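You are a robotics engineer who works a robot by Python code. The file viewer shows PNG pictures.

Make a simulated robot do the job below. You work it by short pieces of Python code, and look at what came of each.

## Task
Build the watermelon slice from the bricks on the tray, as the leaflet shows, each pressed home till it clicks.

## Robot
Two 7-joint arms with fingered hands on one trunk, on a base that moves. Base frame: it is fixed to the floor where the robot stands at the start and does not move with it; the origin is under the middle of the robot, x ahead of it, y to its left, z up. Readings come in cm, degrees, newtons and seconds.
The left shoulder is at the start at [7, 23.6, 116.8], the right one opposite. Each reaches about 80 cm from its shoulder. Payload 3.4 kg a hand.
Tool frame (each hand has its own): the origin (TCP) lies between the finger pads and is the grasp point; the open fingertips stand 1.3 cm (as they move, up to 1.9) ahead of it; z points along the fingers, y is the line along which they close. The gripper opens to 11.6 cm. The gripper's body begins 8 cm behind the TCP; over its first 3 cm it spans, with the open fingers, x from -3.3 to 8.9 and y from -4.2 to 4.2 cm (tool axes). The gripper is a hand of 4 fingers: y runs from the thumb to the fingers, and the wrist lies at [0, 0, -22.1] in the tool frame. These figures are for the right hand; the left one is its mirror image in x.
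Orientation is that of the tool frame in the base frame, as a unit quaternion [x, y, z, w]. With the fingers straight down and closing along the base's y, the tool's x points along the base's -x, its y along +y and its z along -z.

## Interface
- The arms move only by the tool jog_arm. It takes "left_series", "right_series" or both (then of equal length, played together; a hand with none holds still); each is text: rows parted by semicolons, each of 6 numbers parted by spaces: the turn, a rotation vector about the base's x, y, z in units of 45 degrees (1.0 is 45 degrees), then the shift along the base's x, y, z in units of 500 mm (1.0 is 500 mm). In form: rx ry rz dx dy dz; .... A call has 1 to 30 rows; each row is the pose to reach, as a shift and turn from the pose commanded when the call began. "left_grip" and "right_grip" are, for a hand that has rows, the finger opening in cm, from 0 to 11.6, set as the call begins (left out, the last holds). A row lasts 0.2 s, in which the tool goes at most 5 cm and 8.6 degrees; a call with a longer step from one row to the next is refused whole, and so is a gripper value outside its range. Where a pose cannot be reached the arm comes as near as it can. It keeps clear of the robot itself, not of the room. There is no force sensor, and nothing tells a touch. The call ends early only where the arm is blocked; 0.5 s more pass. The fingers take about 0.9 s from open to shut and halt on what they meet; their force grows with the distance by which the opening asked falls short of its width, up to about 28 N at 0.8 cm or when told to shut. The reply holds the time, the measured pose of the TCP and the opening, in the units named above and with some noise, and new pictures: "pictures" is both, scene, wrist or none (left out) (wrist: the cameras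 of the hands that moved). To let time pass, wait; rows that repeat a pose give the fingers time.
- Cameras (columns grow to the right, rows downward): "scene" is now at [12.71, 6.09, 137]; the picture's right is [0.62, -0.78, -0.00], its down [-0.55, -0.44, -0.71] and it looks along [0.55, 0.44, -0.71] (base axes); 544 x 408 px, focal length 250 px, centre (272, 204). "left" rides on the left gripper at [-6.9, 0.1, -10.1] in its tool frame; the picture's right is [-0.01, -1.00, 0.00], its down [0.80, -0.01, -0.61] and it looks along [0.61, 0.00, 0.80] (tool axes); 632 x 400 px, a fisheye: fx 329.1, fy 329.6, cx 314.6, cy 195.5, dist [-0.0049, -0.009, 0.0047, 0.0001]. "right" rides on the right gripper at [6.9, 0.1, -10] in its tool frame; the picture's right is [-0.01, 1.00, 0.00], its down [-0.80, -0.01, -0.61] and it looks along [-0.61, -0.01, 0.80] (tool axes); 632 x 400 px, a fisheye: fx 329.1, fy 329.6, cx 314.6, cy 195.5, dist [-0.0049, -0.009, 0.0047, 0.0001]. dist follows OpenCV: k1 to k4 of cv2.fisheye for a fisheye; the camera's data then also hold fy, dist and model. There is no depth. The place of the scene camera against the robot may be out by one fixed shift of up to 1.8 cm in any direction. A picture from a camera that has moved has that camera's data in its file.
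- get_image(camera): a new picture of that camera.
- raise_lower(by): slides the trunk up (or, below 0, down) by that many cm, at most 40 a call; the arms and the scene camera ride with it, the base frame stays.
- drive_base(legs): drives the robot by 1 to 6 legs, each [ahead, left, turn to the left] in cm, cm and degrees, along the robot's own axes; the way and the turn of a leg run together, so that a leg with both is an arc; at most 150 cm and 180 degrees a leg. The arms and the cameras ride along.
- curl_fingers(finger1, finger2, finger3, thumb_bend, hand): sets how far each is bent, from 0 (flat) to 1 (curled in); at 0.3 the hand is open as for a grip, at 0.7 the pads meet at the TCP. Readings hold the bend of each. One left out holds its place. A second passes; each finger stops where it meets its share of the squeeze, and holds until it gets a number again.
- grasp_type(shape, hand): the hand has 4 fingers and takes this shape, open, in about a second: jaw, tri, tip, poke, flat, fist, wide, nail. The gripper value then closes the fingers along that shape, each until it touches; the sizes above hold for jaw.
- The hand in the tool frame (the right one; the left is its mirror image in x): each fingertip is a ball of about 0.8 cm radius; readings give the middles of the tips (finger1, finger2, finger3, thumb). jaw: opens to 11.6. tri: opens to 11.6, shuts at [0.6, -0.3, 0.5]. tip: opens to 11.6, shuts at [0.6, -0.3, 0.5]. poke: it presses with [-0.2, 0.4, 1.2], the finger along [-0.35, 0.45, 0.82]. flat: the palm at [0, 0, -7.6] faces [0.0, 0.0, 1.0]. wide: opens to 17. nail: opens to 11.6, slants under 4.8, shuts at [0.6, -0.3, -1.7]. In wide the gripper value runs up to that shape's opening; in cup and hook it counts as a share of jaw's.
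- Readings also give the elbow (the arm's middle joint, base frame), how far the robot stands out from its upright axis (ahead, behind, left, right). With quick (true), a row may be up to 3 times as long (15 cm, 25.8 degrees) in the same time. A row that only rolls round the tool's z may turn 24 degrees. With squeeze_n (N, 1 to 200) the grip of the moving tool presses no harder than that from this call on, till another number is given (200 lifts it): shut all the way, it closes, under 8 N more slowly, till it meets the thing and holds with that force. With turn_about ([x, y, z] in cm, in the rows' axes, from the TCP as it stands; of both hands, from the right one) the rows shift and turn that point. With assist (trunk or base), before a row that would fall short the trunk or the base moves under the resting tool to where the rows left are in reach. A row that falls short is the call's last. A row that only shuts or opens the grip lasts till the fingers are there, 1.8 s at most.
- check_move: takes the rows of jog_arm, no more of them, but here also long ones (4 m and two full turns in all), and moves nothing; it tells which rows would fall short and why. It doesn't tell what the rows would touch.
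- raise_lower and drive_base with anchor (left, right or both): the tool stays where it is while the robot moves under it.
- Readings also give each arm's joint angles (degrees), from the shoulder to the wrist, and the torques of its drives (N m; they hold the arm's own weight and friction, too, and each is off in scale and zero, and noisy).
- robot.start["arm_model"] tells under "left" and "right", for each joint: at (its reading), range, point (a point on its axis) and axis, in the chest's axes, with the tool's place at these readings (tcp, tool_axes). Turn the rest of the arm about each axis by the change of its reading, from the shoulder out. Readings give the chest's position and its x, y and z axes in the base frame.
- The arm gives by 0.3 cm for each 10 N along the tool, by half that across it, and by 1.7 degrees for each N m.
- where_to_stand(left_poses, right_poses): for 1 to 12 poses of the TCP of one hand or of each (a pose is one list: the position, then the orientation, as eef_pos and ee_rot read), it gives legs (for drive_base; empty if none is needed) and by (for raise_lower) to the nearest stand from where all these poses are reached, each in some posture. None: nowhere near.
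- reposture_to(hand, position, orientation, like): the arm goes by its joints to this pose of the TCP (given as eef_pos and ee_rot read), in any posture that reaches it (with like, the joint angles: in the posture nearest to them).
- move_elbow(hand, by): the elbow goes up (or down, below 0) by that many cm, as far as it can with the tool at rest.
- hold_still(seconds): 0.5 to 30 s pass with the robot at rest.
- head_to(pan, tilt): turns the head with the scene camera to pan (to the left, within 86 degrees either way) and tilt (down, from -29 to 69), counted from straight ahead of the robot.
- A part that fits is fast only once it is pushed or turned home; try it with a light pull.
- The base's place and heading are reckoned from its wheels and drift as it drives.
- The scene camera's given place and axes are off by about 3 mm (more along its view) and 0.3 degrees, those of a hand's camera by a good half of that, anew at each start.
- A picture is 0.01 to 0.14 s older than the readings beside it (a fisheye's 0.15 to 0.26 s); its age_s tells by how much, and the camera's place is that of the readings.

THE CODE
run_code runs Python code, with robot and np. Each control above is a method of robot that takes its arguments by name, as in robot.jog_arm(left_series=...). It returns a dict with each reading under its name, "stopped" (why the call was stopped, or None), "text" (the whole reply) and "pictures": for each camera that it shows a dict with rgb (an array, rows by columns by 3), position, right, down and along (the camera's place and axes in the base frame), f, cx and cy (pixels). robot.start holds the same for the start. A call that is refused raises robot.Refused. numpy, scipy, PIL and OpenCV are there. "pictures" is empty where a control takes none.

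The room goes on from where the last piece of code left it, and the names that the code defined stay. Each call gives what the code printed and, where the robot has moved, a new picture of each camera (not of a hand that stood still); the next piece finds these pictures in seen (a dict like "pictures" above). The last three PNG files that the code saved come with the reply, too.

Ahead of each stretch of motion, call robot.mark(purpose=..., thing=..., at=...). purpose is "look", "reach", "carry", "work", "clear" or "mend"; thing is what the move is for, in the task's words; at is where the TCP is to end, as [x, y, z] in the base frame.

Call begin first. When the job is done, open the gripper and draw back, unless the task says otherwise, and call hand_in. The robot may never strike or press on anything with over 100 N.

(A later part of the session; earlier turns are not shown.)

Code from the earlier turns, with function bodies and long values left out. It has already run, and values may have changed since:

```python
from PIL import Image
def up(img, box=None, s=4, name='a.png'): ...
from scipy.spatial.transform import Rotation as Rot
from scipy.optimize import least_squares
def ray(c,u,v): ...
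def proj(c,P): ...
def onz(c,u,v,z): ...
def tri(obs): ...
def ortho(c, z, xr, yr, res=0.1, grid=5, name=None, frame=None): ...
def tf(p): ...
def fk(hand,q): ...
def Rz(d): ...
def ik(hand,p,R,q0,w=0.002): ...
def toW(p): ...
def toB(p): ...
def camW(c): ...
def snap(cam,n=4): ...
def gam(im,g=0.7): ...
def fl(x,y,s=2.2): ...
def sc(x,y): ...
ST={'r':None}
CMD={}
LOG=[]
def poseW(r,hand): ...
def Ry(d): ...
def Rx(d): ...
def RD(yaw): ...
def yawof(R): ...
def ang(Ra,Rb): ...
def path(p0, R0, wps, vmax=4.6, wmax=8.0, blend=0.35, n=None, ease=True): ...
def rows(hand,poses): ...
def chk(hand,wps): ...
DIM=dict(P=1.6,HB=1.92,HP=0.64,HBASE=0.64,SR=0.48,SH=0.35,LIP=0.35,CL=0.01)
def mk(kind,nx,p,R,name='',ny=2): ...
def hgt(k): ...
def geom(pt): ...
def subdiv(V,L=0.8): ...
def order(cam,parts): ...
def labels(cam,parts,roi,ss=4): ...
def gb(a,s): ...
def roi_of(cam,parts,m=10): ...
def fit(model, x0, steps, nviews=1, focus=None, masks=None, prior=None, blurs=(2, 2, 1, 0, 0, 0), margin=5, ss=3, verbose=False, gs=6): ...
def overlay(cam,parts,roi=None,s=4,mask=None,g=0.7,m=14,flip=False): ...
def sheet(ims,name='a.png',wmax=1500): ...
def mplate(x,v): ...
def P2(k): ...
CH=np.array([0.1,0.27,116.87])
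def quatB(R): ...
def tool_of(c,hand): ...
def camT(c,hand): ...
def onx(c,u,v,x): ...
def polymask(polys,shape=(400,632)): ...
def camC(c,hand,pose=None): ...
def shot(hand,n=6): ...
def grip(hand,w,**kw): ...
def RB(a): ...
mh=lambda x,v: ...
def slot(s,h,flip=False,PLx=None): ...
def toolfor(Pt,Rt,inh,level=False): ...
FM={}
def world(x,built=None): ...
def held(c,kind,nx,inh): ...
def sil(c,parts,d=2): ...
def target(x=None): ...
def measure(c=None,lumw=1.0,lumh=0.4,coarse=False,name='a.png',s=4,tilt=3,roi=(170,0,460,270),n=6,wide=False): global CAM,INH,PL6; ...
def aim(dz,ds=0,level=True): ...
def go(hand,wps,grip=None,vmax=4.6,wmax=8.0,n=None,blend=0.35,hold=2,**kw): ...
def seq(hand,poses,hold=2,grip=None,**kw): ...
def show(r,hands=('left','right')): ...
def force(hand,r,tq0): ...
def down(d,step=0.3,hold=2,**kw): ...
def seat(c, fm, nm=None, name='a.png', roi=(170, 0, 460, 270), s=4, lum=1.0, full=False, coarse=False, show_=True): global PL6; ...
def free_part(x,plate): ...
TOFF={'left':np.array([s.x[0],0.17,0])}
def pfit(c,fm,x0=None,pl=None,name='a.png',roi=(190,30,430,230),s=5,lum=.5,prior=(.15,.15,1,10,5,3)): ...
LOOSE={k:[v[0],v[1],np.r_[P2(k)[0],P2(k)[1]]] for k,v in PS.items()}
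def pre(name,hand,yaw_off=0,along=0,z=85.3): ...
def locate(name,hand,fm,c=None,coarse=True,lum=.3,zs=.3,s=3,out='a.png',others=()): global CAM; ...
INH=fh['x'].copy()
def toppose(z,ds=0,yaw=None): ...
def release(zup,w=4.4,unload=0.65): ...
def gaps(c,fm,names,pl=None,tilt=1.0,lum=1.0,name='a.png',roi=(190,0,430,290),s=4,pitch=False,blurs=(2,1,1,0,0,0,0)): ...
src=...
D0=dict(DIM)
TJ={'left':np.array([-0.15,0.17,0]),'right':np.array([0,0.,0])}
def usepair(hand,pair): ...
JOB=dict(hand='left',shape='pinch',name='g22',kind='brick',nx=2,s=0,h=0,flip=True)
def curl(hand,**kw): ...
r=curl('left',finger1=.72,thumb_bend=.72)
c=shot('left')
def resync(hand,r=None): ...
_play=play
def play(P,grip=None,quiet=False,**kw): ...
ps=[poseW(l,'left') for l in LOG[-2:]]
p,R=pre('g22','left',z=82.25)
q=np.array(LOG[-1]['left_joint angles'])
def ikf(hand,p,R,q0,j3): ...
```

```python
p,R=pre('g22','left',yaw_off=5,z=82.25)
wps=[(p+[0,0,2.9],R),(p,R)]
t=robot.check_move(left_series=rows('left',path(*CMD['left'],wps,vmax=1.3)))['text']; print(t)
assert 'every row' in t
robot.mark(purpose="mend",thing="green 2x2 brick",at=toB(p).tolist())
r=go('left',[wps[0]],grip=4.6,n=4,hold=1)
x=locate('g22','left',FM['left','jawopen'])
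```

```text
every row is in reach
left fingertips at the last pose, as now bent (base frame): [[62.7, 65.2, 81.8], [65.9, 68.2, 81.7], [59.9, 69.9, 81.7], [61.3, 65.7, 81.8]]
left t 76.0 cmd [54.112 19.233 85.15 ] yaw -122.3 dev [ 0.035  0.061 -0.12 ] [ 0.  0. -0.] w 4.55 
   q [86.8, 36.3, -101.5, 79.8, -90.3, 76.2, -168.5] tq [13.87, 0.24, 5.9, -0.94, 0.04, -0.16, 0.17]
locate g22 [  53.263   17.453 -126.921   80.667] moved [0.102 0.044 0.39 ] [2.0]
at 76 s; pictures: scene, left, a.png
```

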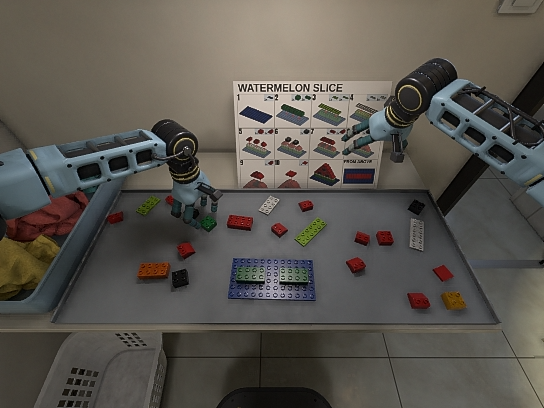

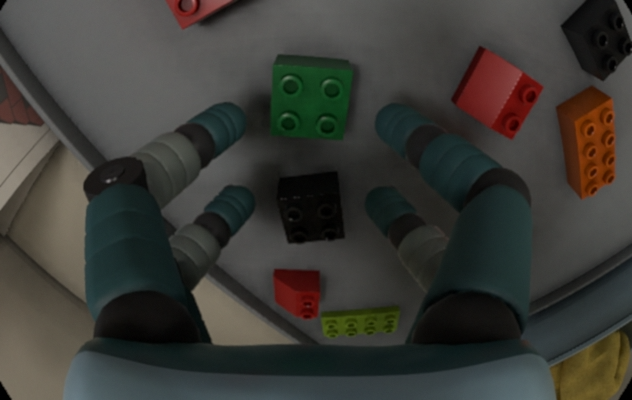

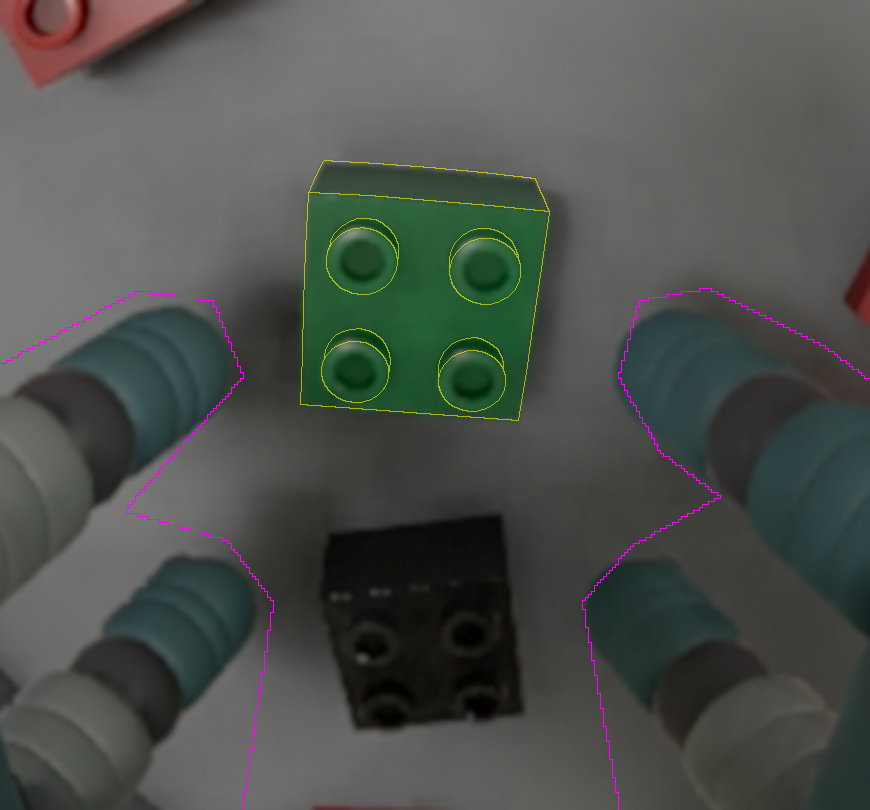

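```python
p1,R1=pre('g22','left',yaw_off=0,z=82.25); R=CMD['left'][1]
p=np.r_[LOOSE['g22'][2][:2],82.25]-R@TOFF['left']; print(p,CMD['left'][0]); assert np.linalg.norm((p-CMD['left'][0])[:2])<0.5
robot.mark(purpose="reach",thing="green 2x2 brick",at=toB(p).tolist())
r=go('left',[(p+[0,0,2.2],R),(p,R)],vmax=1.3,blend=.2,hold=0)
r=curl('left',finger1=.72,thumb_bend=.72)
c=shot('left'); up(gam(c['f32'],.6),(160,0,470,270),4,'a.png')
```

```text
[54.215 19.277 82.25 ] [54.112 19.233 85.15 ]
left t 77.2 cmd [54.215 19.277 82.25 ] yaw -122.3 dev [ 0.035 -0.129 -0.12 ] [ 0.  0. -0.] w 4.55 
   q [84.1, 34.5, -103.3, 77.0, -91.2, 72.5, -169.2] tq [14.11, -0.53, 5.49, -0.72, 0.01, -0.17, 0.17]
left t 78.6 cmd [54.215 19.277 82.25 ] yaw -122.3 dev [-0.113 -0.064  0.24 ] [-0.2 -0.2 -0. ] w 2.12 
   q [84.2, 34.7, -103.2, 77.1, -91.1, 72.5, -169.3] tq [12.68, 0.13, 4.51, -0.53, -0.02, -0.2, 0.18]
   tips [[-1.95, 2.48, 0.64], [1.93, 3.09, 0.48], [1.82, -3.05, 0.42], [-1.69, -1.16, 0.51]] [0.58, 0.54, 0.54, 0.69]
at 79 s; pictures: scene, left, a.png
```

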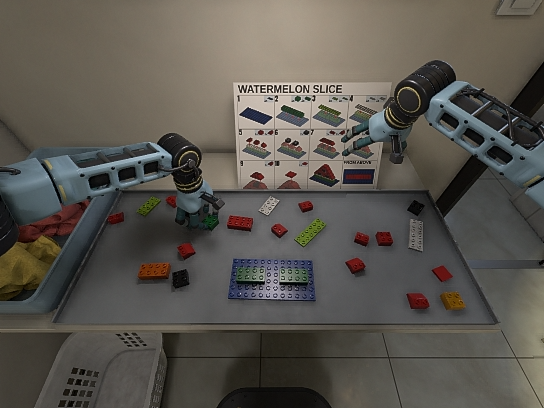

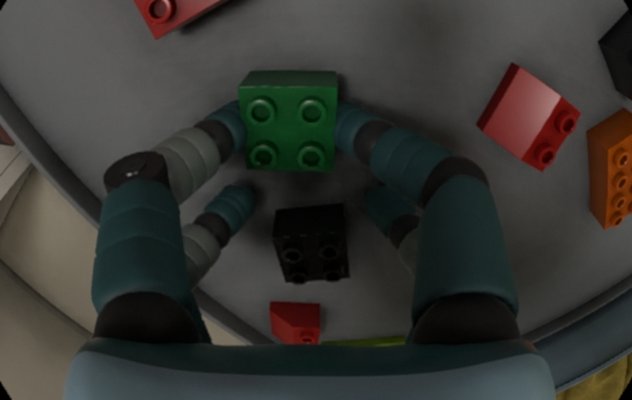

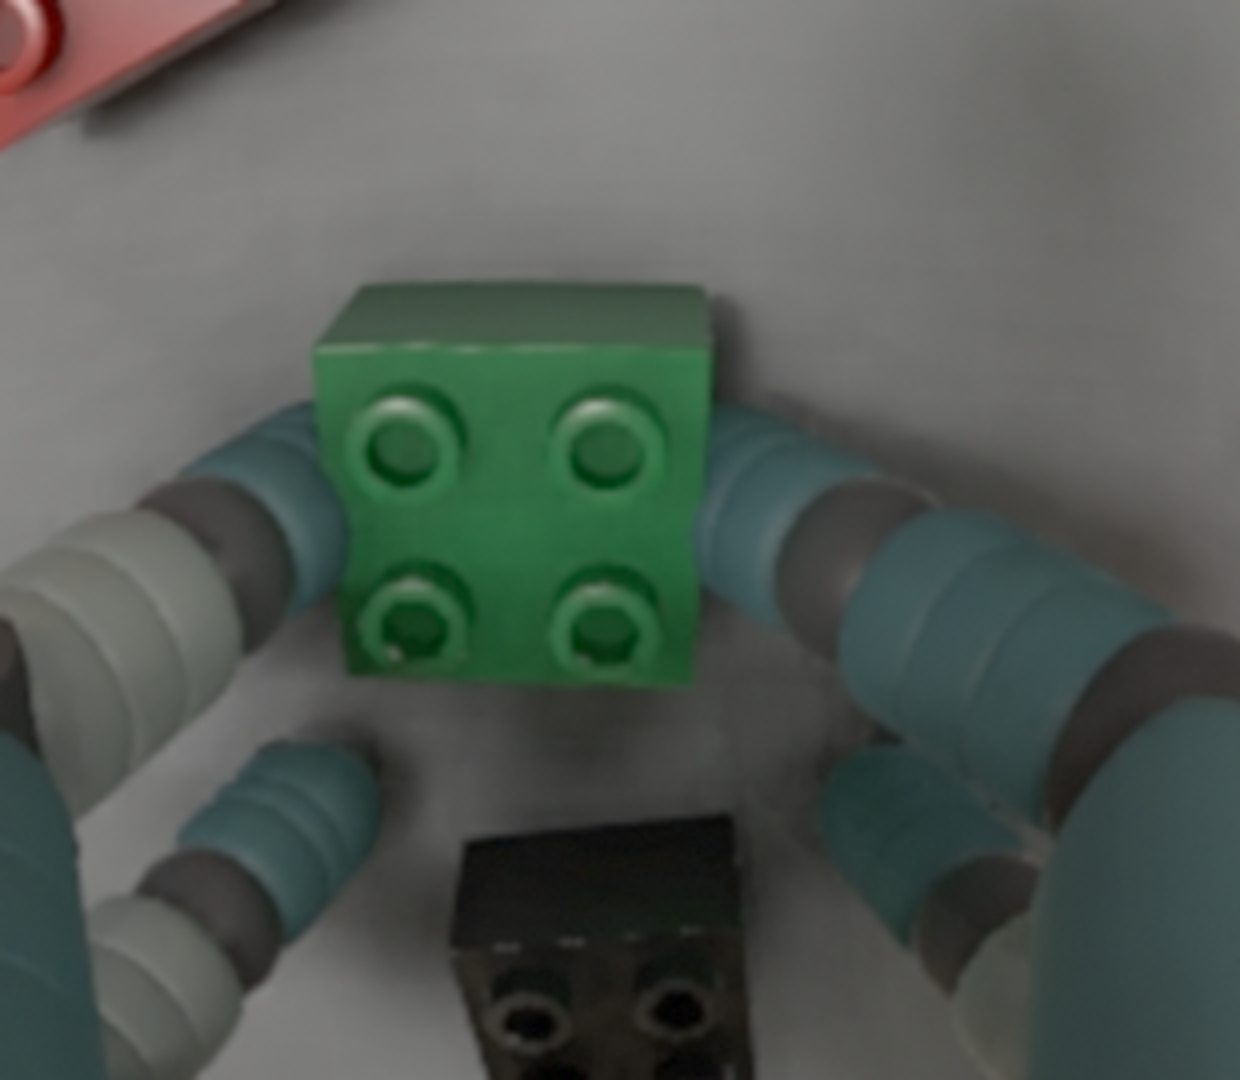

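```python
r=curl('left',finger2=.46)
p,R=CMD['left']
robot.mark(purpose="carry",thing="green 2x2 brick",at=toB([38.5,2.5,83]).tolist())
r=go('left',[(p+[0,0,3.5],R)],vmax=1.6,hold=1); print(r['left_fingertips'])
c=shot('left',4)
def pinchmask(uL,uR,w=3):
    # near pair pinching with its inner edges at columns uL and uR; the far pair open
    return polymask([[(uL+w,128),(uL+w-6,99),(uL-10,97),(100,150),(80,400),(230,400),(262,215),(255,183),(235,181),(205,200),(uL-14,160),(uL+w,146)],[(uR-w,128),(uR-w+6,99),(uR+14,97),(520,170),(545,400),(390,400),(400,295),(360,212),(368,183),(385,181),(uR+16,160),(uR-w,146)],[(0,340),(632,340),(632,400),(0,400)]])
FM['left','pinch']=pinchmask(247,334)
def inhand(c,x0,blurs=(4,3,2,1,1,0,0,0),lum=.3,out='a.png',s=3):
    global INH
    k,nx=JOB['kind'],JOB['nx']; fm=FM[JOB['hand'],JOB['shape']]
    fh=fit(lambda x,v:(c,[held(c,k,nx,x)]),x0,[.03,.03,.05,.7,.7,.5],masks=[fm],blurs=blurs,prior=[1,1,1,10,10,10],lum=lum); INH=fh['x']; print('in hand',INH,fh['sd'],fh['rms'])
    if out: Image.fromarray(overlay(c,[held(c,k,nx,INH)],roi=(170,0,460,270),s=s,mask=fm)).save(out)
inhand(c,[-2.05,.9,1.75,0,0,0],s=4)
```

```text
left t 79.8 cmd [54.215 19.277 82.25 ] yaw -122.3 dev [-0.122 -0.061  0.24 ] [-0.2 -0.2 -0. ] w 2.1 
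   q [84.2, 34.7, -103.2, 77.1, -91.1, 72.5, -169.3] tq [12.62, -0.26, 4.46, -0.66, 0.0, -0.17, 0.15]
   tips [[-1.95, 2.48, 0.64], [1.85, 4.29, 0.53], [1.82, -3.05, 0.42], [-1.77, -1.12, 0.54]] [0.58, 0.46, 0.54, 0.69]
left t 81.3 cmd [54.215 19.277 85.75 ] yaw -122.3 dev [-0.027  0.046 -0.03 ] [ 0.   0.  -0.2] w 2.09 
   q [87.4, 36.3, -101.9, 80.0, -89.9, 76.3, -168.5] tq [14.81, -0.78, 6.13, -1.06, 0.14, -0.03, 0.1]
[[-1.9, 3.48, 0.92], [2.0, 4.27, 0.49], [1.82, -3.05, 0.42], [-1.87, -0.19, 0.1]]
in hand [-2.071  1.848  1.817  5.387 -0.981 -6.903] [0.026 0.027 0.039 0.814 0.551 0.42 ] [3.4]
at 81 s; pictures: scene, left, a.png
```

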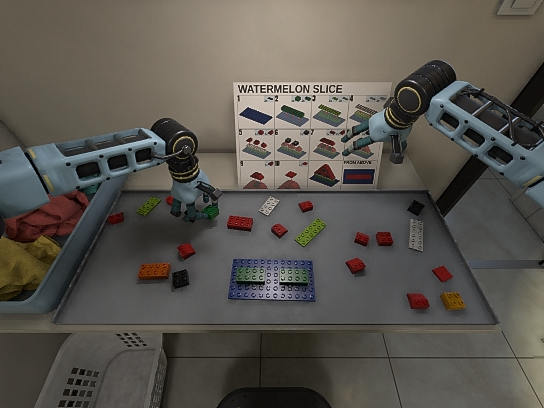

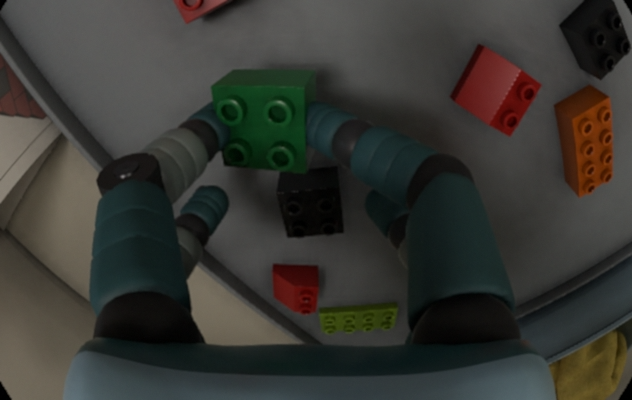

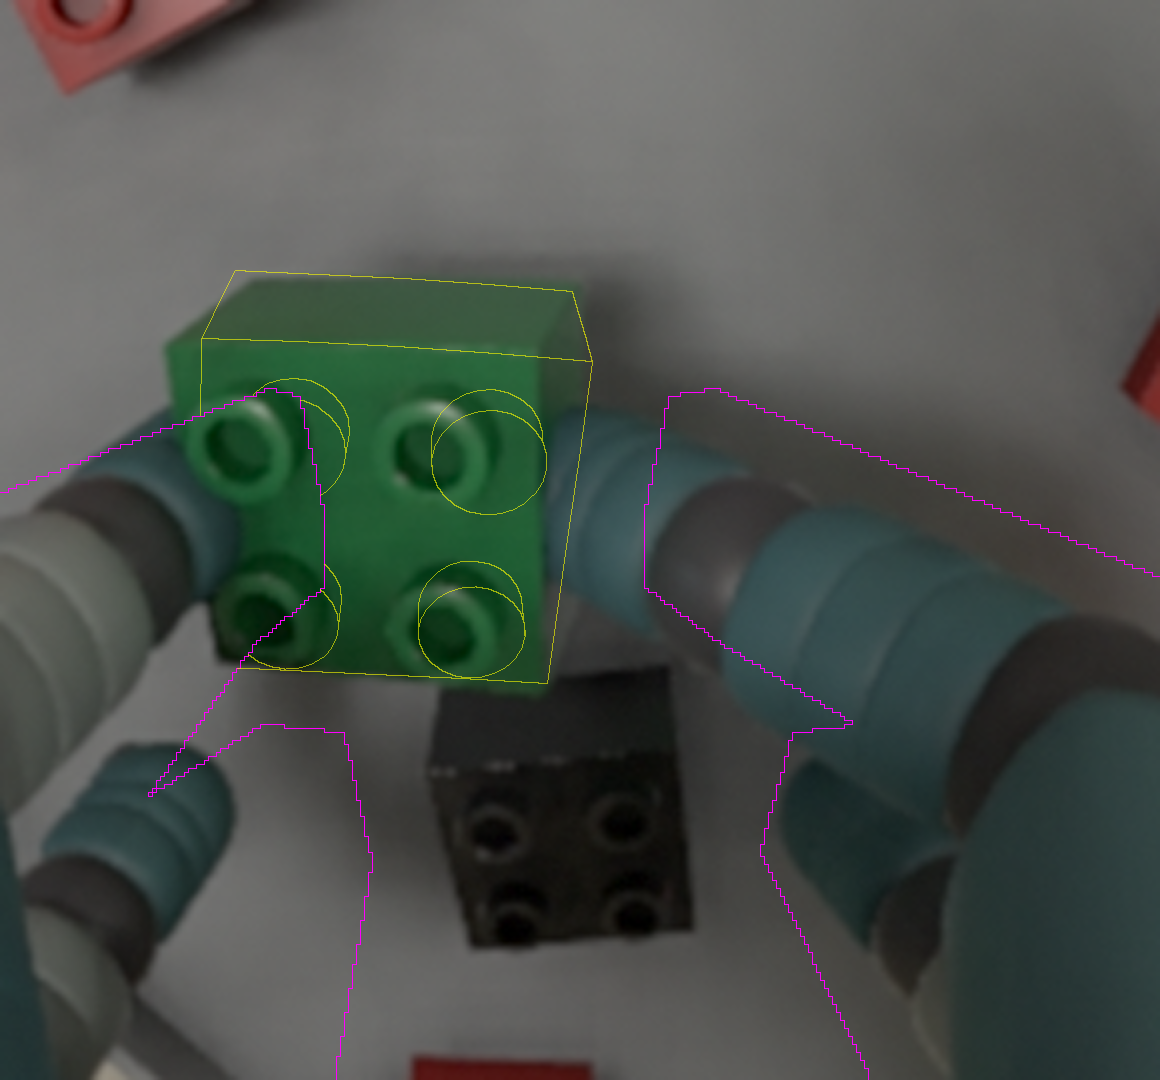

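```python
p,R=CMD['left']
robot.mark(purpose="mend",thing="green 2x2 brick",at=toB(np.r_[p[:2],82.55]).tolist())
r=go('left',[(np.r_[p[:2],82.55],R)],vmax=1.5,hold=0); print(r['left_fingertips'],r['left_bend'])
r=curl('left',finger1=.72,thumb_bend=.62)
c=shot('left'); up(gam(c['f32'],.6),(160,0,470,270),4,'a.png')
```

```text
left t 82.5 cmd [54.215 19.277 82.55 ] yaw -122.3 dev [ 0.109 -0.058  0.02 ] [ 0.   0.  -0.2] w 2.08 
   q [84.1, 34.8, -102.8, 77.2, -91.4, 73.1, -169.2] tq [13.96, -0.52, 5.54, -0.68, -0.02, -0.18, 0.18]
[[-1.85, 3.46, 0.84], [2.0, 4.27, 0.49], [1.82, -3.05, 0.42], [-1.89, 0.03, 0.04]] [0.51, 0.46, 0.54, 0.76]
left t 83.8 cmd [54.215 19.277 82.55 ] yaw -122.3 dev [ 0.135 -0.108  0.06 ] [-0.   0.1 -0.2] w 2.75 
   q [84.2, 34.8, -102.7, 77.2, -91.3, 73.1, -169.3] tq [13.41, -0.95, 5.17, -0.91, 0.02, -0.44, 0.13]
   tips [[-1.87, 1.99, 0.59], [2.0, 4.27, 0.49], [1.82, -3.05, 0.42], [-1.79, -2.18, 0.48]] [0.61, 0.46, 0.54, 0.61]
at 84 s; pictures: scene, left, a.png
```

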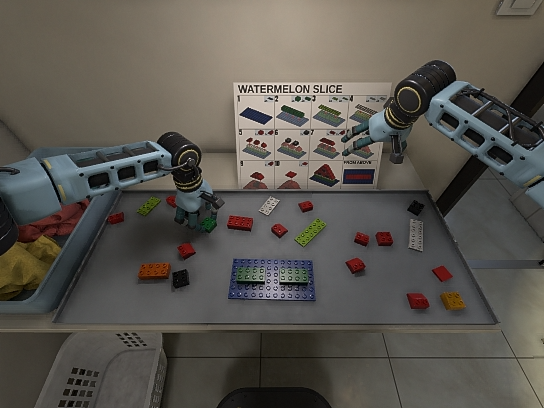

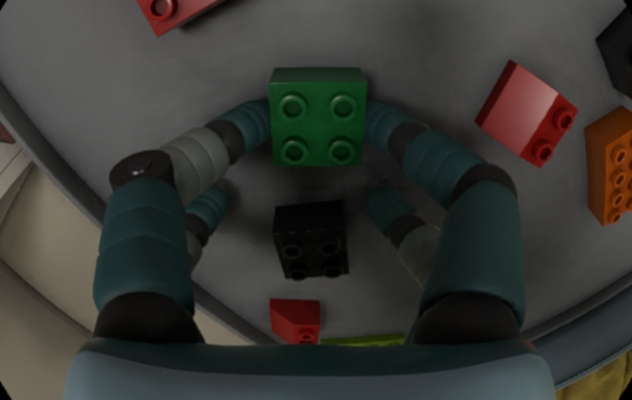

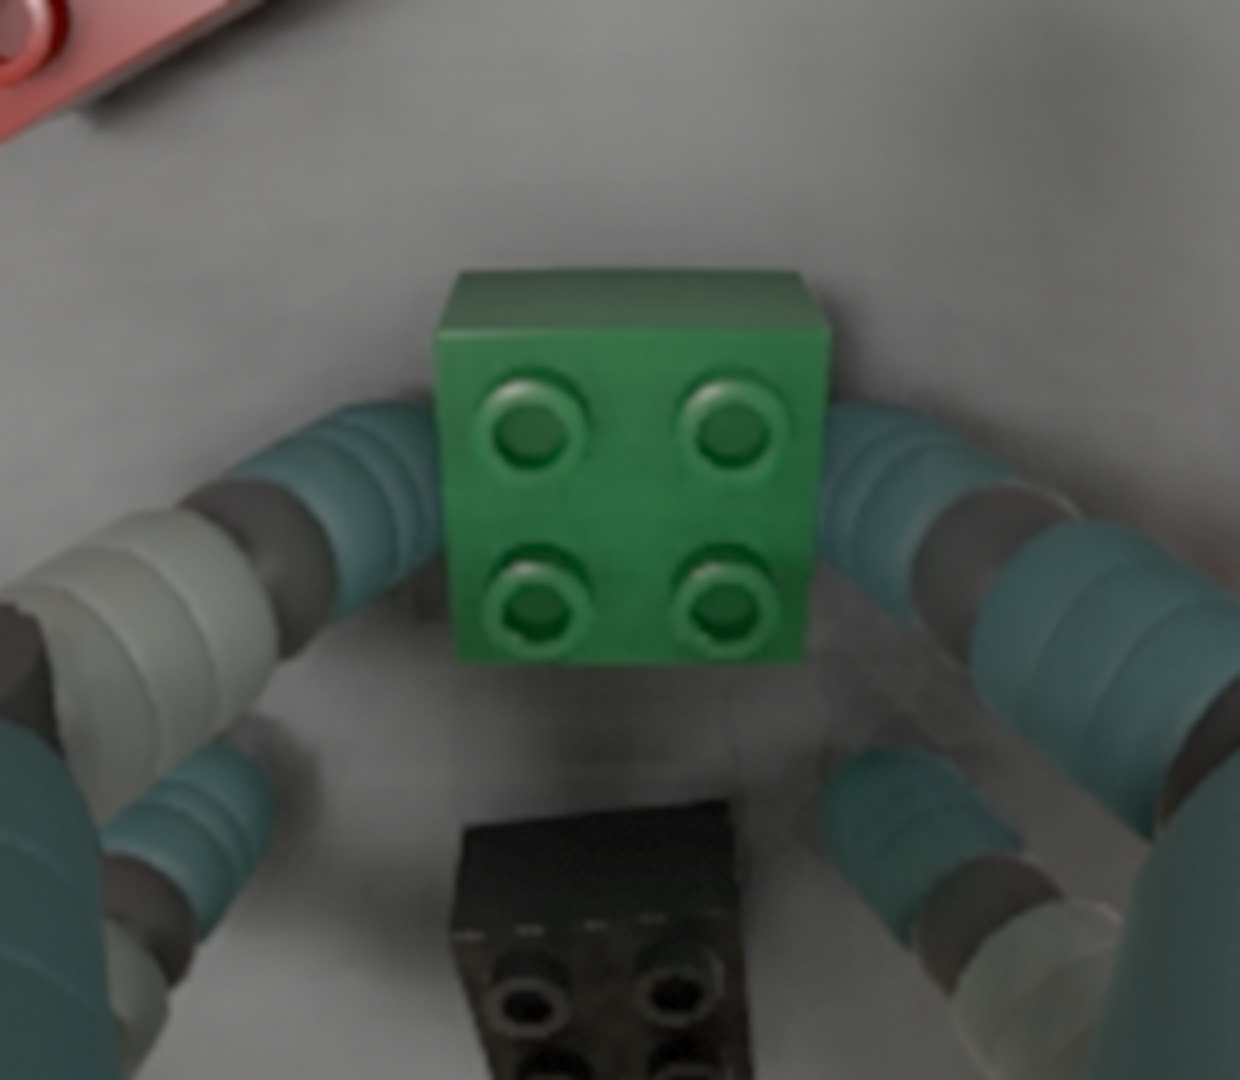

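```python
p,R=CMD['left']
robot.mark(purpose="carry",thing="green 2x2 brick",at=toB([38.5,2.5,83]).tolist())
r=go('left',[(p+[0,0,3.5],R)],vmax=1.6,hold=1); print(r['left_fingertips'])
c=shot('left',4); FM['left','pinch']=pinchmask(270,364,2)
inhand(c,[-2.25,-.1,1.75,0,0,0],s=4)
```

```text
left t 84.9 cmd [54.215 19.277 86.05 ] yaw -122.3 dev [ 0.033 -0.066 -0.11 ] [-0.1 -0.  -0.2] w 2.43 
   q [87.3, 36.3, -101.3, 79.9, -90.1, 76.7, -168.5] tq [14.77, -0.78, 6.09, -1.01, 0.15, -0.03, 0.1]
[[-1.85, 1.83, 0.48], [2.0, 4.27, 0.49], [1.82, -3.05, 0.42], [-1.8, -2.06, 0.47]]
in hand [ -2.142   0.119   5.305   0.204 -36.695  -1.848] [0.024 0.021 0.055 0.654 0.555 0.413] [3.2]
at 85 s; pictures: scene, left, a.png
```

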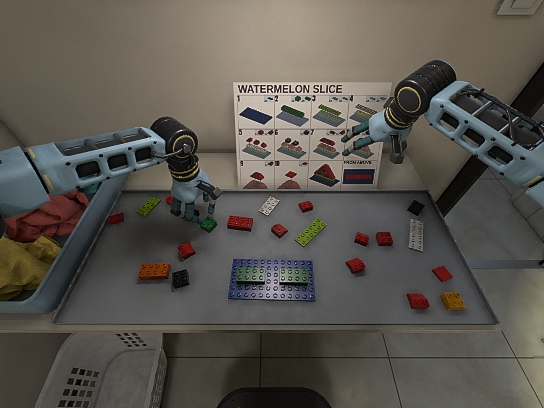

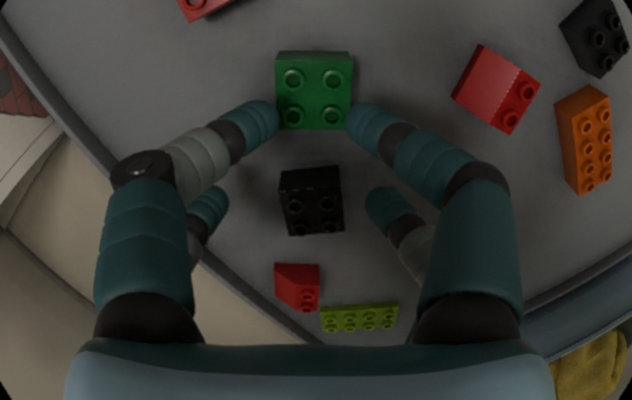

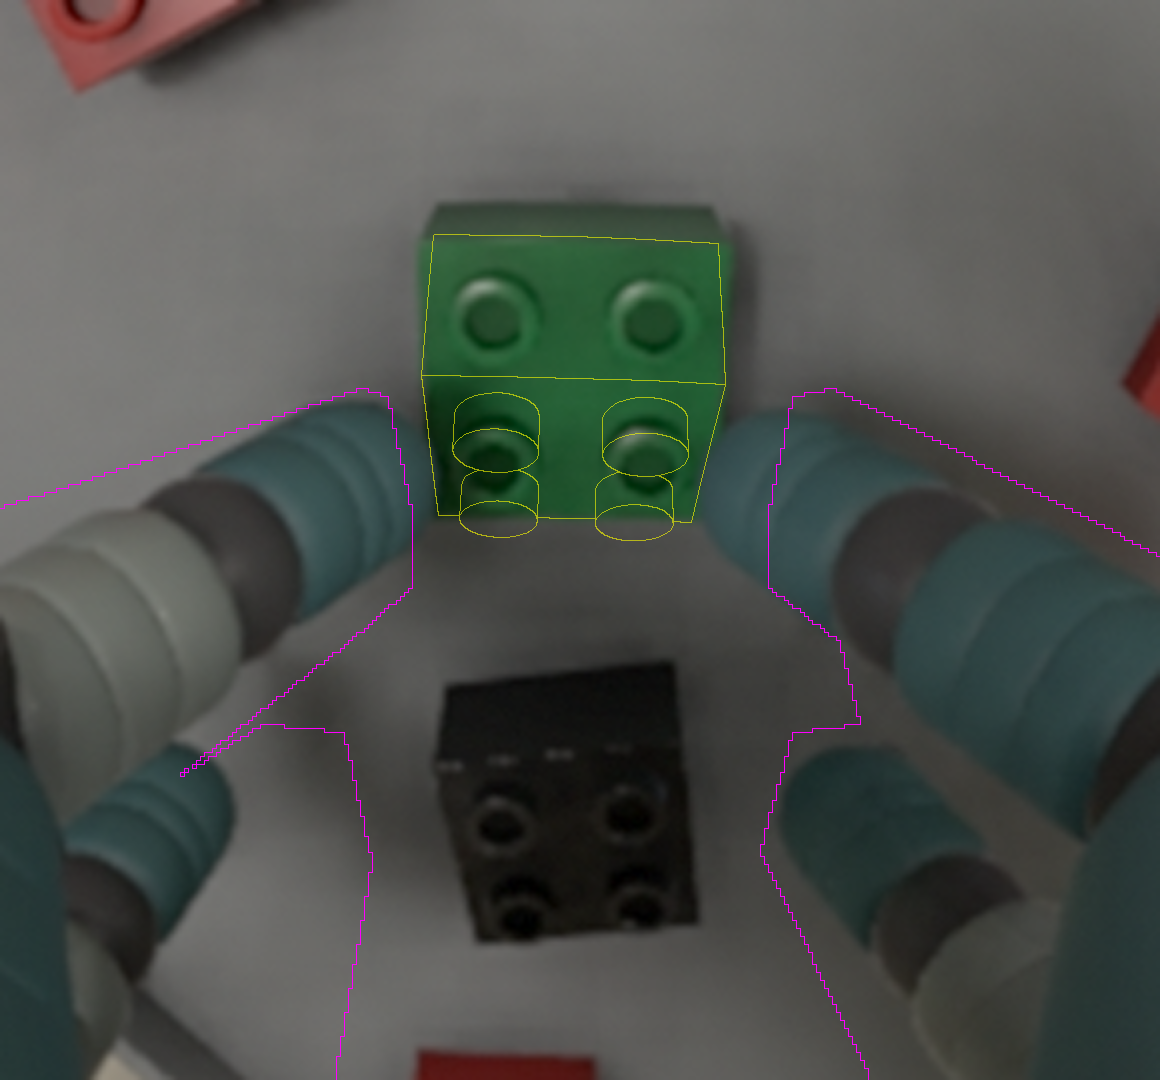

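```python
LOOSE['g22'][2]=np.array([53.2,17.4,-124])
fm=FM['left','pinch']|pinchmask(280,346,2)
x=locate('g22','left',fm,c)
p=np.r_[LOOSE['g22'][2][:2],82.25]; R=RD(max(x[2],-123.5)); p=p-R@TOFF['left']
robot.mark(purpose="mend",thing="green 2x2 brick",at=toB(p).tolist())
r=seq('left',[(p+[0,0,z],R) for z in (3.6,3.3,2.8,2.0,1.0,.3,0)],grip=4.6,hold=0)
r=grip('left',0); print(r['left_fingertips'],r['left_bend'])
c=shot('left'); up(gam(c['f32'],.6),(160,0,470,270),4,'b.png')
```

```text
locate g22 [  53.16    17.415 -122.938   81.122] moved [-0.04   0.015  1.062] [2.3]
left t 86.8 cmd [54.132 19.228 82.25 ] yaw -122.9 dev [-0.051 -0.05  -0.1  ] [0. 0. 0.] w 4.51 
   q [83.5, 34.7, -102.4, 77.2, -91.9, 72.9, -169.5] tq [13.89, -0.58, 5.52, -0.93, 0.09, -0.13, 0.1]
left t 88.0 cmd [54.132 19.228 82.25 ] yaw -122.9 dev [-0.018  0.024  0.26 ] [-0.3  0.  -0.1] w 1.5 
   q [83.6, 34.9, -102.3, 77.3, -91.7, 73.1, -169.7] tq [11.59, 0.31, 3.89, -0.55, -0.07, -0.08, 0.1]
[[-1.86, 2.13, 0.65], [1.94, 1.4, 0.45], [1.91, -1.64, 0.47], [-1.79, -1.76, 0.63]] [0.61, 0.65, 0.64, 0.64]
at 88 s; pictures: scene, left, a.png, b.png
```

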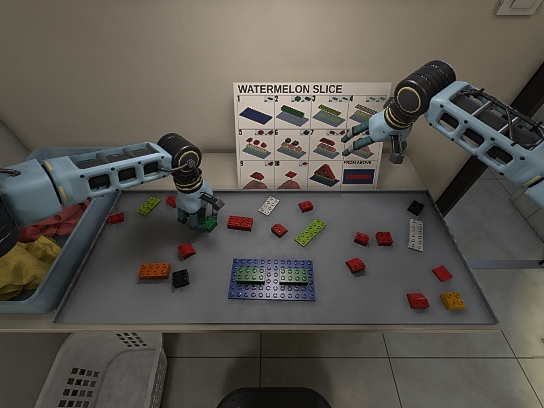

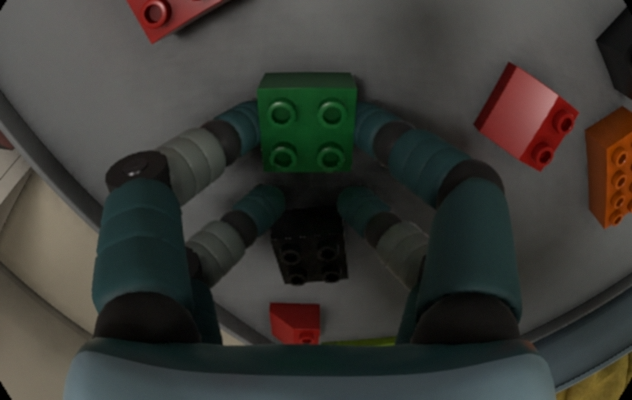

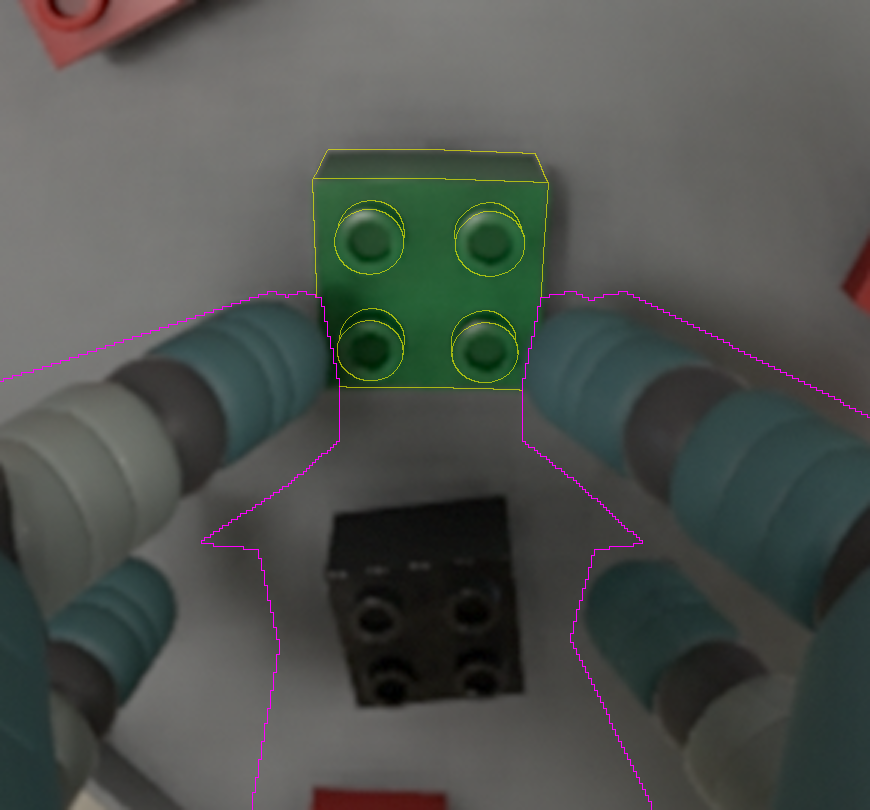

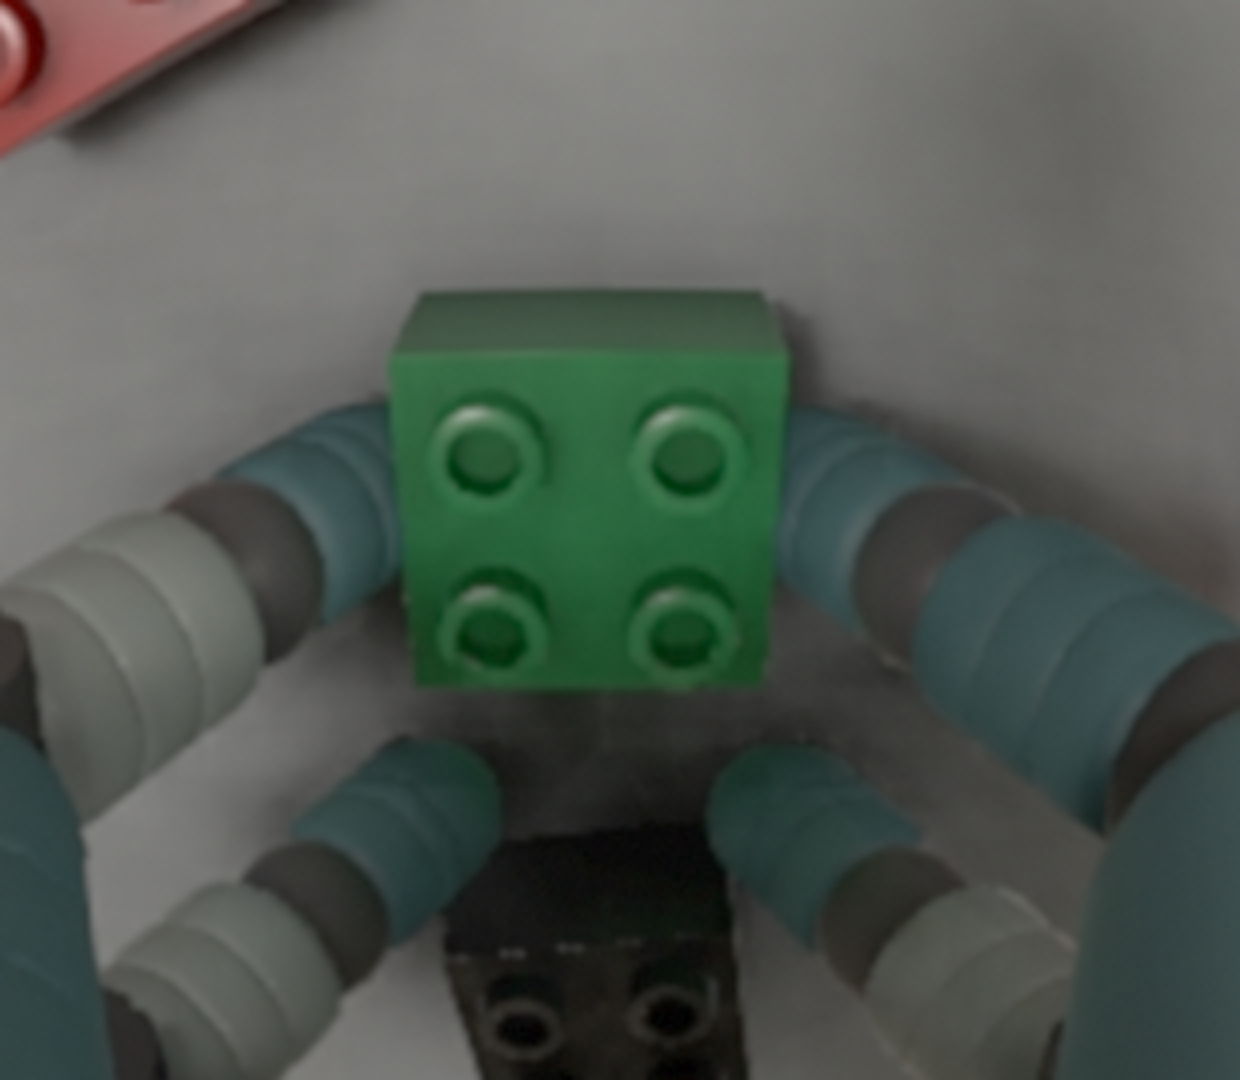

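```python
r=curl('left',finger2=.52,finger3=.52)
p,R=CMD['left']
robot.mark(purpose="carry",thing="green 2x2 brick",at=toB([38.5,2.5,83]).tolist())
r=go('left',[(p+[0,0,3.5],R)],vmax=1.6,hold=1); print(r['left_fingertips'])
c=shot('left',4); FM['left','pinch']=pinchmask(261,353,2)
inhand(c,[-2.05,.25,1.75,0,0,0],s=4)
```

```text
left t 89.1 cmd [54.132 19.228 82.25 ] yaw -122.9 dev [-0.038  0.061  0.27 ] [-0.1  0.1 -0.1] w 2.52 
   q [83.6, 34.9, -102.3, 77.2, -91.6, 73.1, -169.8] tq [11.5, -0.24, 3.72, -0.65, -0.04, -0.17, 0.13]
   tips [[-1.9, 2.12, 0.57], [1.84, 3.25, 0.45], [1.91, -3.2, 0.52], [-1.75, -1.9, 0.57]] [0.61, 0.53, 0.53, 0.63]
left t 90.7 cmd [54.132 19.228 85.75 ] yaw -122.9 dev [ 0.014 -0.007  0.08 ] [0. 0. 0.] w 2.34 
   q [86.8, 36.5, -100.9, 80.2, -90.5, 76.8, -168.9] tq [14.83, 0.33, 5.96, -0.86, 0.1, -0.05, 0.11]
[[-1.89, 2.0, 0.49], [1.93, 3.34, 0.56], [1.92, -3.41, 0.5], [-1.77, -1.77, 0.46]]
in hand [-1.966  0.279  1.828 -0.655  0.979 -0.377] [0.008 0.009 0.011 0.236 0.145 0.1  ] [2.2]
at 91 s; pictures: scene, left, a.png
```

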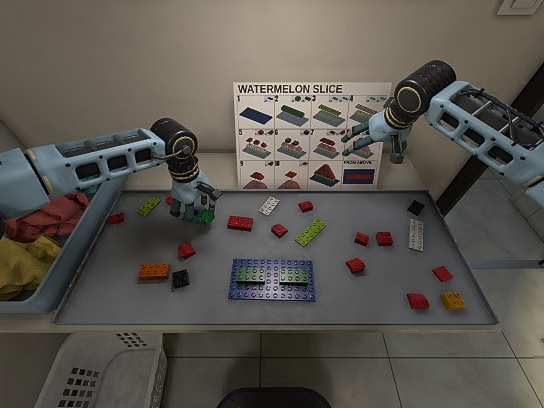

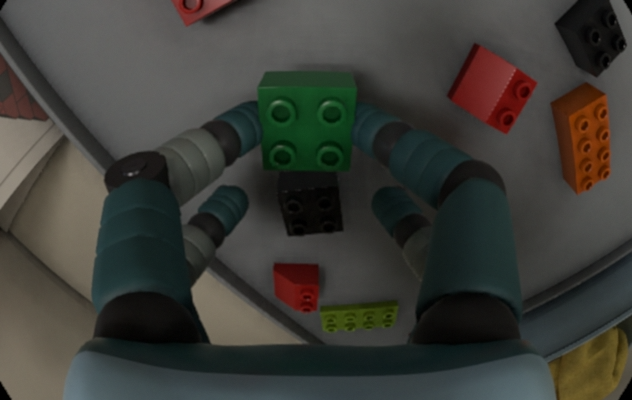

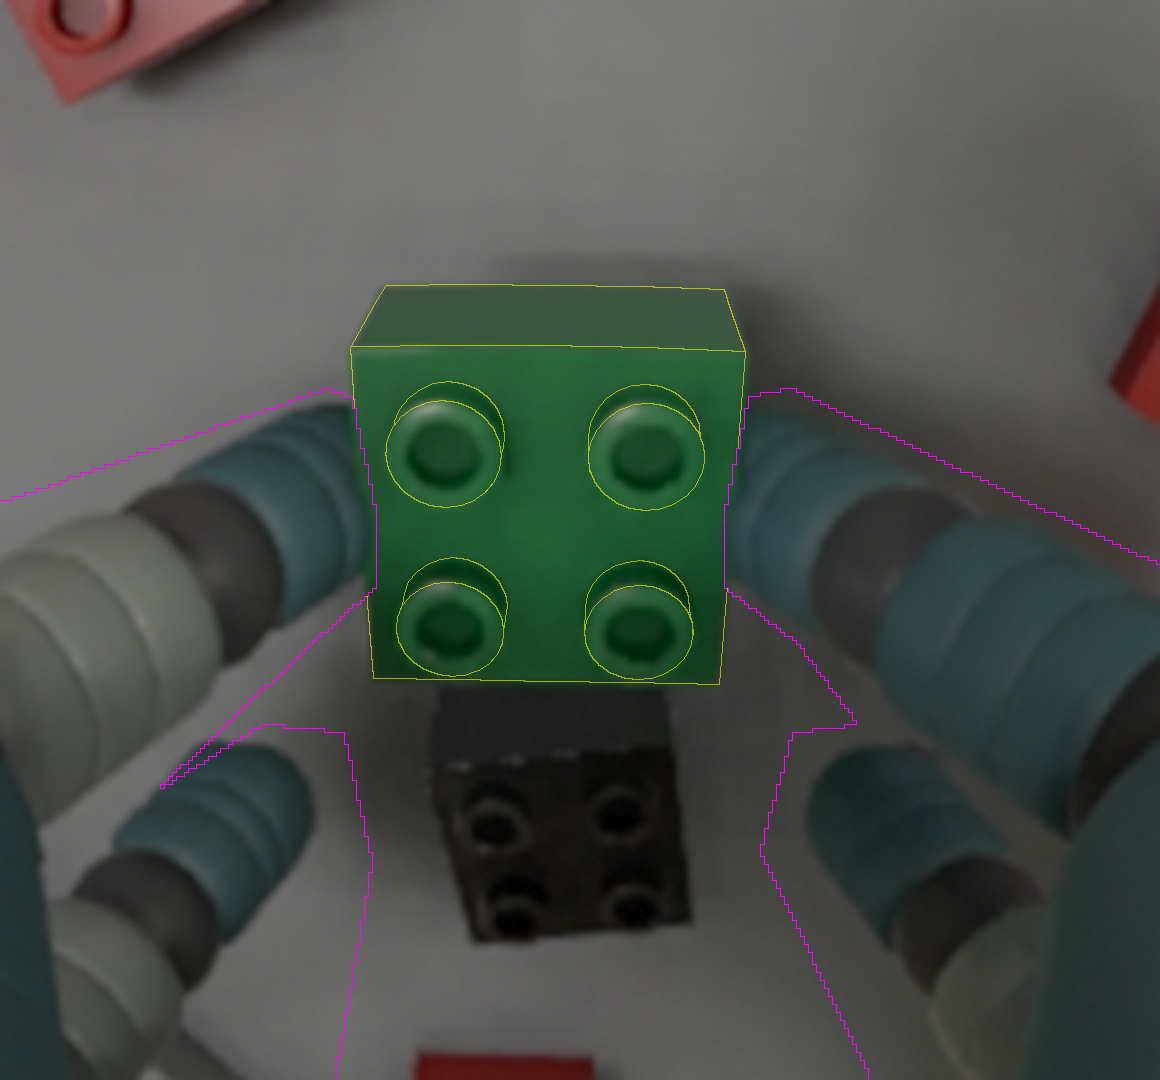

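```python
def gochk(hand,wps,**kw):
    kk={k:v for k,v in kw.items() if k in('vmax','wmax','blend','n')}
    P=path(*CMD[hand],wps,**kk); P=P[::int(np.ceil(len(P)/29))]+[P[-1]]
    t=robot.check_move(**{hand+'_series':rows(hand,P)})['text']
    if 'every row' not in t: print(t); raise RuntimeError('not in reach')
    return go(hand,wps,**kw)
p,R=aim(2.45,level=False); p0,R0=CMD['left']
r=gochk('left',[(p0+[-2,-2,2],Rz(5)@R0),(p+[1,1,2.4],R),(p,R)],vmax=3.8,hold=3)
e,a=measure(coarse=True)
```

```text
left t 93.3 cmd [38.231  2.463 85.631] yaw -91.2 dev [ 0.186 -0.085 -0.101] [ 0.2 -0.1  0.1] w 2.33 
   q [87.8, 23.3, -103.4, 108.9, -97.4, 76.3, -94.3] tq [12.41, 0.03, 6.06, -0.05, 0.03, -0.17, 0.13]
plate [38.378  0.587 81.308 88.243 -0.022 -0.007] [9.7] | in hand [-2.016  0.316  1.787 -0.085  0.398 -0.429] [1.7] sd [0.01  0.012 0.017]
  ERR along -0.173 across -0.153 height 2.574 | roll -0.57 pitch 0.56 yaw 0.16
at 93 s; pictures: scene, left, a.png
```

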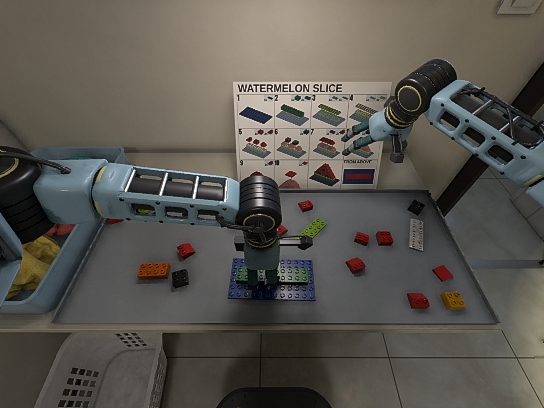

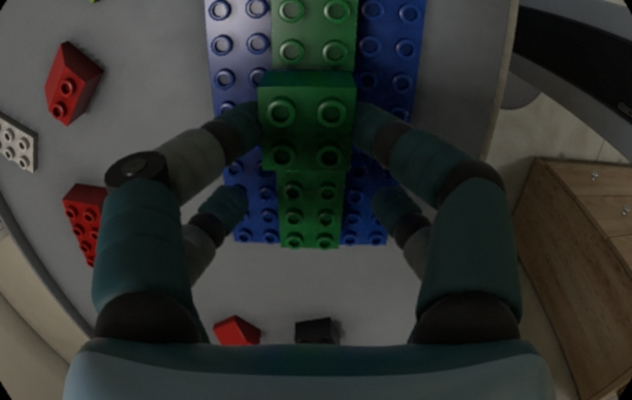

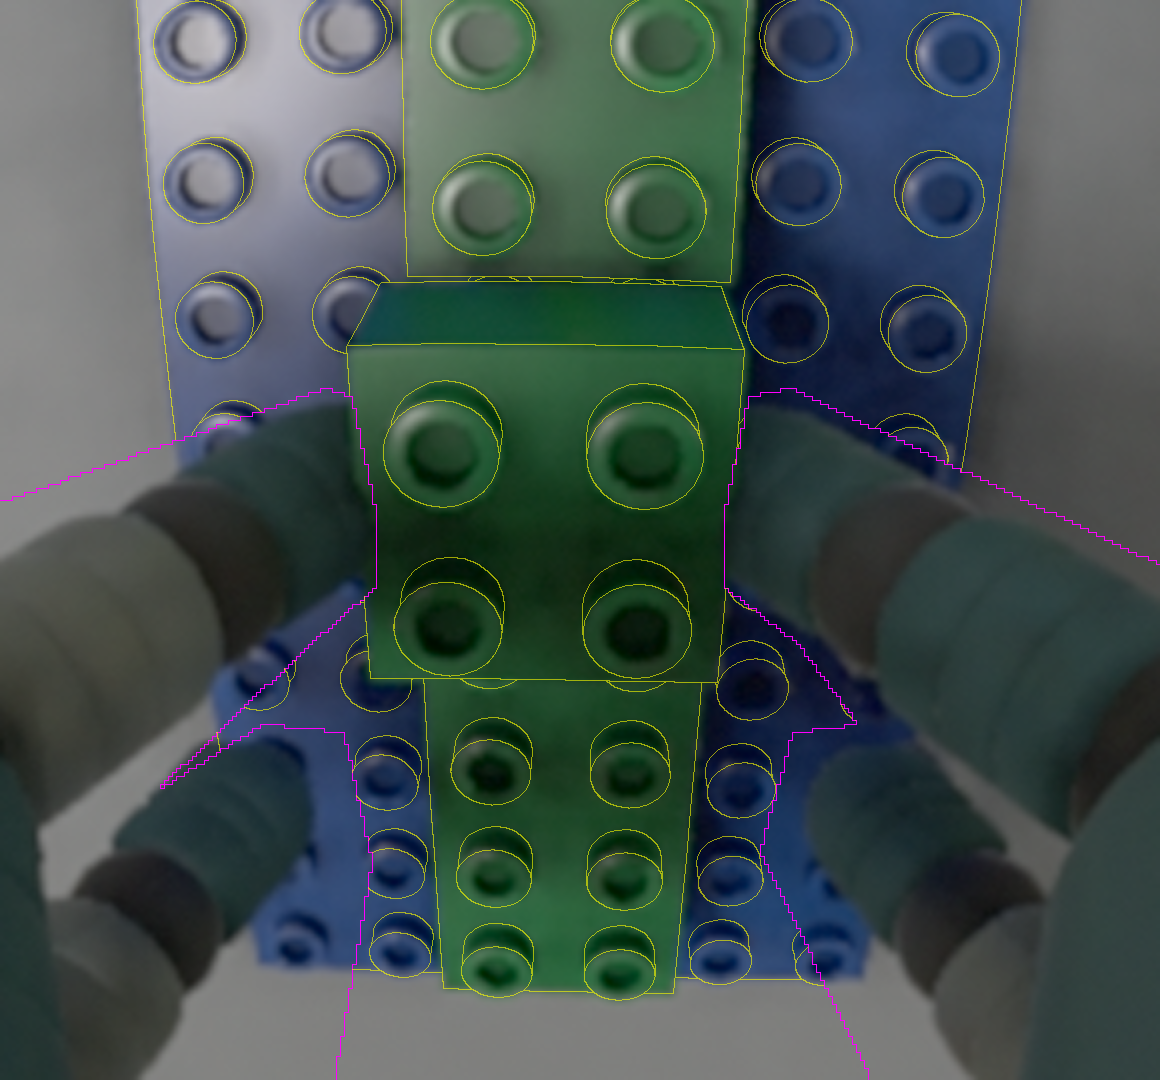

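```python
r=seq('left',[aim(z,level=False) for z in (2.5,2.3,2.08)],hold=3)
e,a=measure()
```

```text
left t 94.6 cmd [38.106  2.622 85.16 ] yaw -91.3 dev [ 0.037 -0.079 -0.06 ] [0.1 0.1 0.4] w 2.33 
   q [87.3, 23.2, -103.9, 108.3, -97.4, 76.4, -94.7] tq [12.76, 0.01, 6.24, 0.21, 0.14, -0.05, 0.12]
plate [38.333  0.522 81.358 88.076 -0.03  -0.011] [9.3] | in hand [-1.992  0.308  1.794 -0.29   0.909 -0.359] [1.6] sd [0.013 0.013 0.019]
  ERR along 0.089 across -0.034 height 2.023 | roll 0.21 pitch -0.52 yaw 0.24
at 95 s; pictures: scene, left, a.png
```

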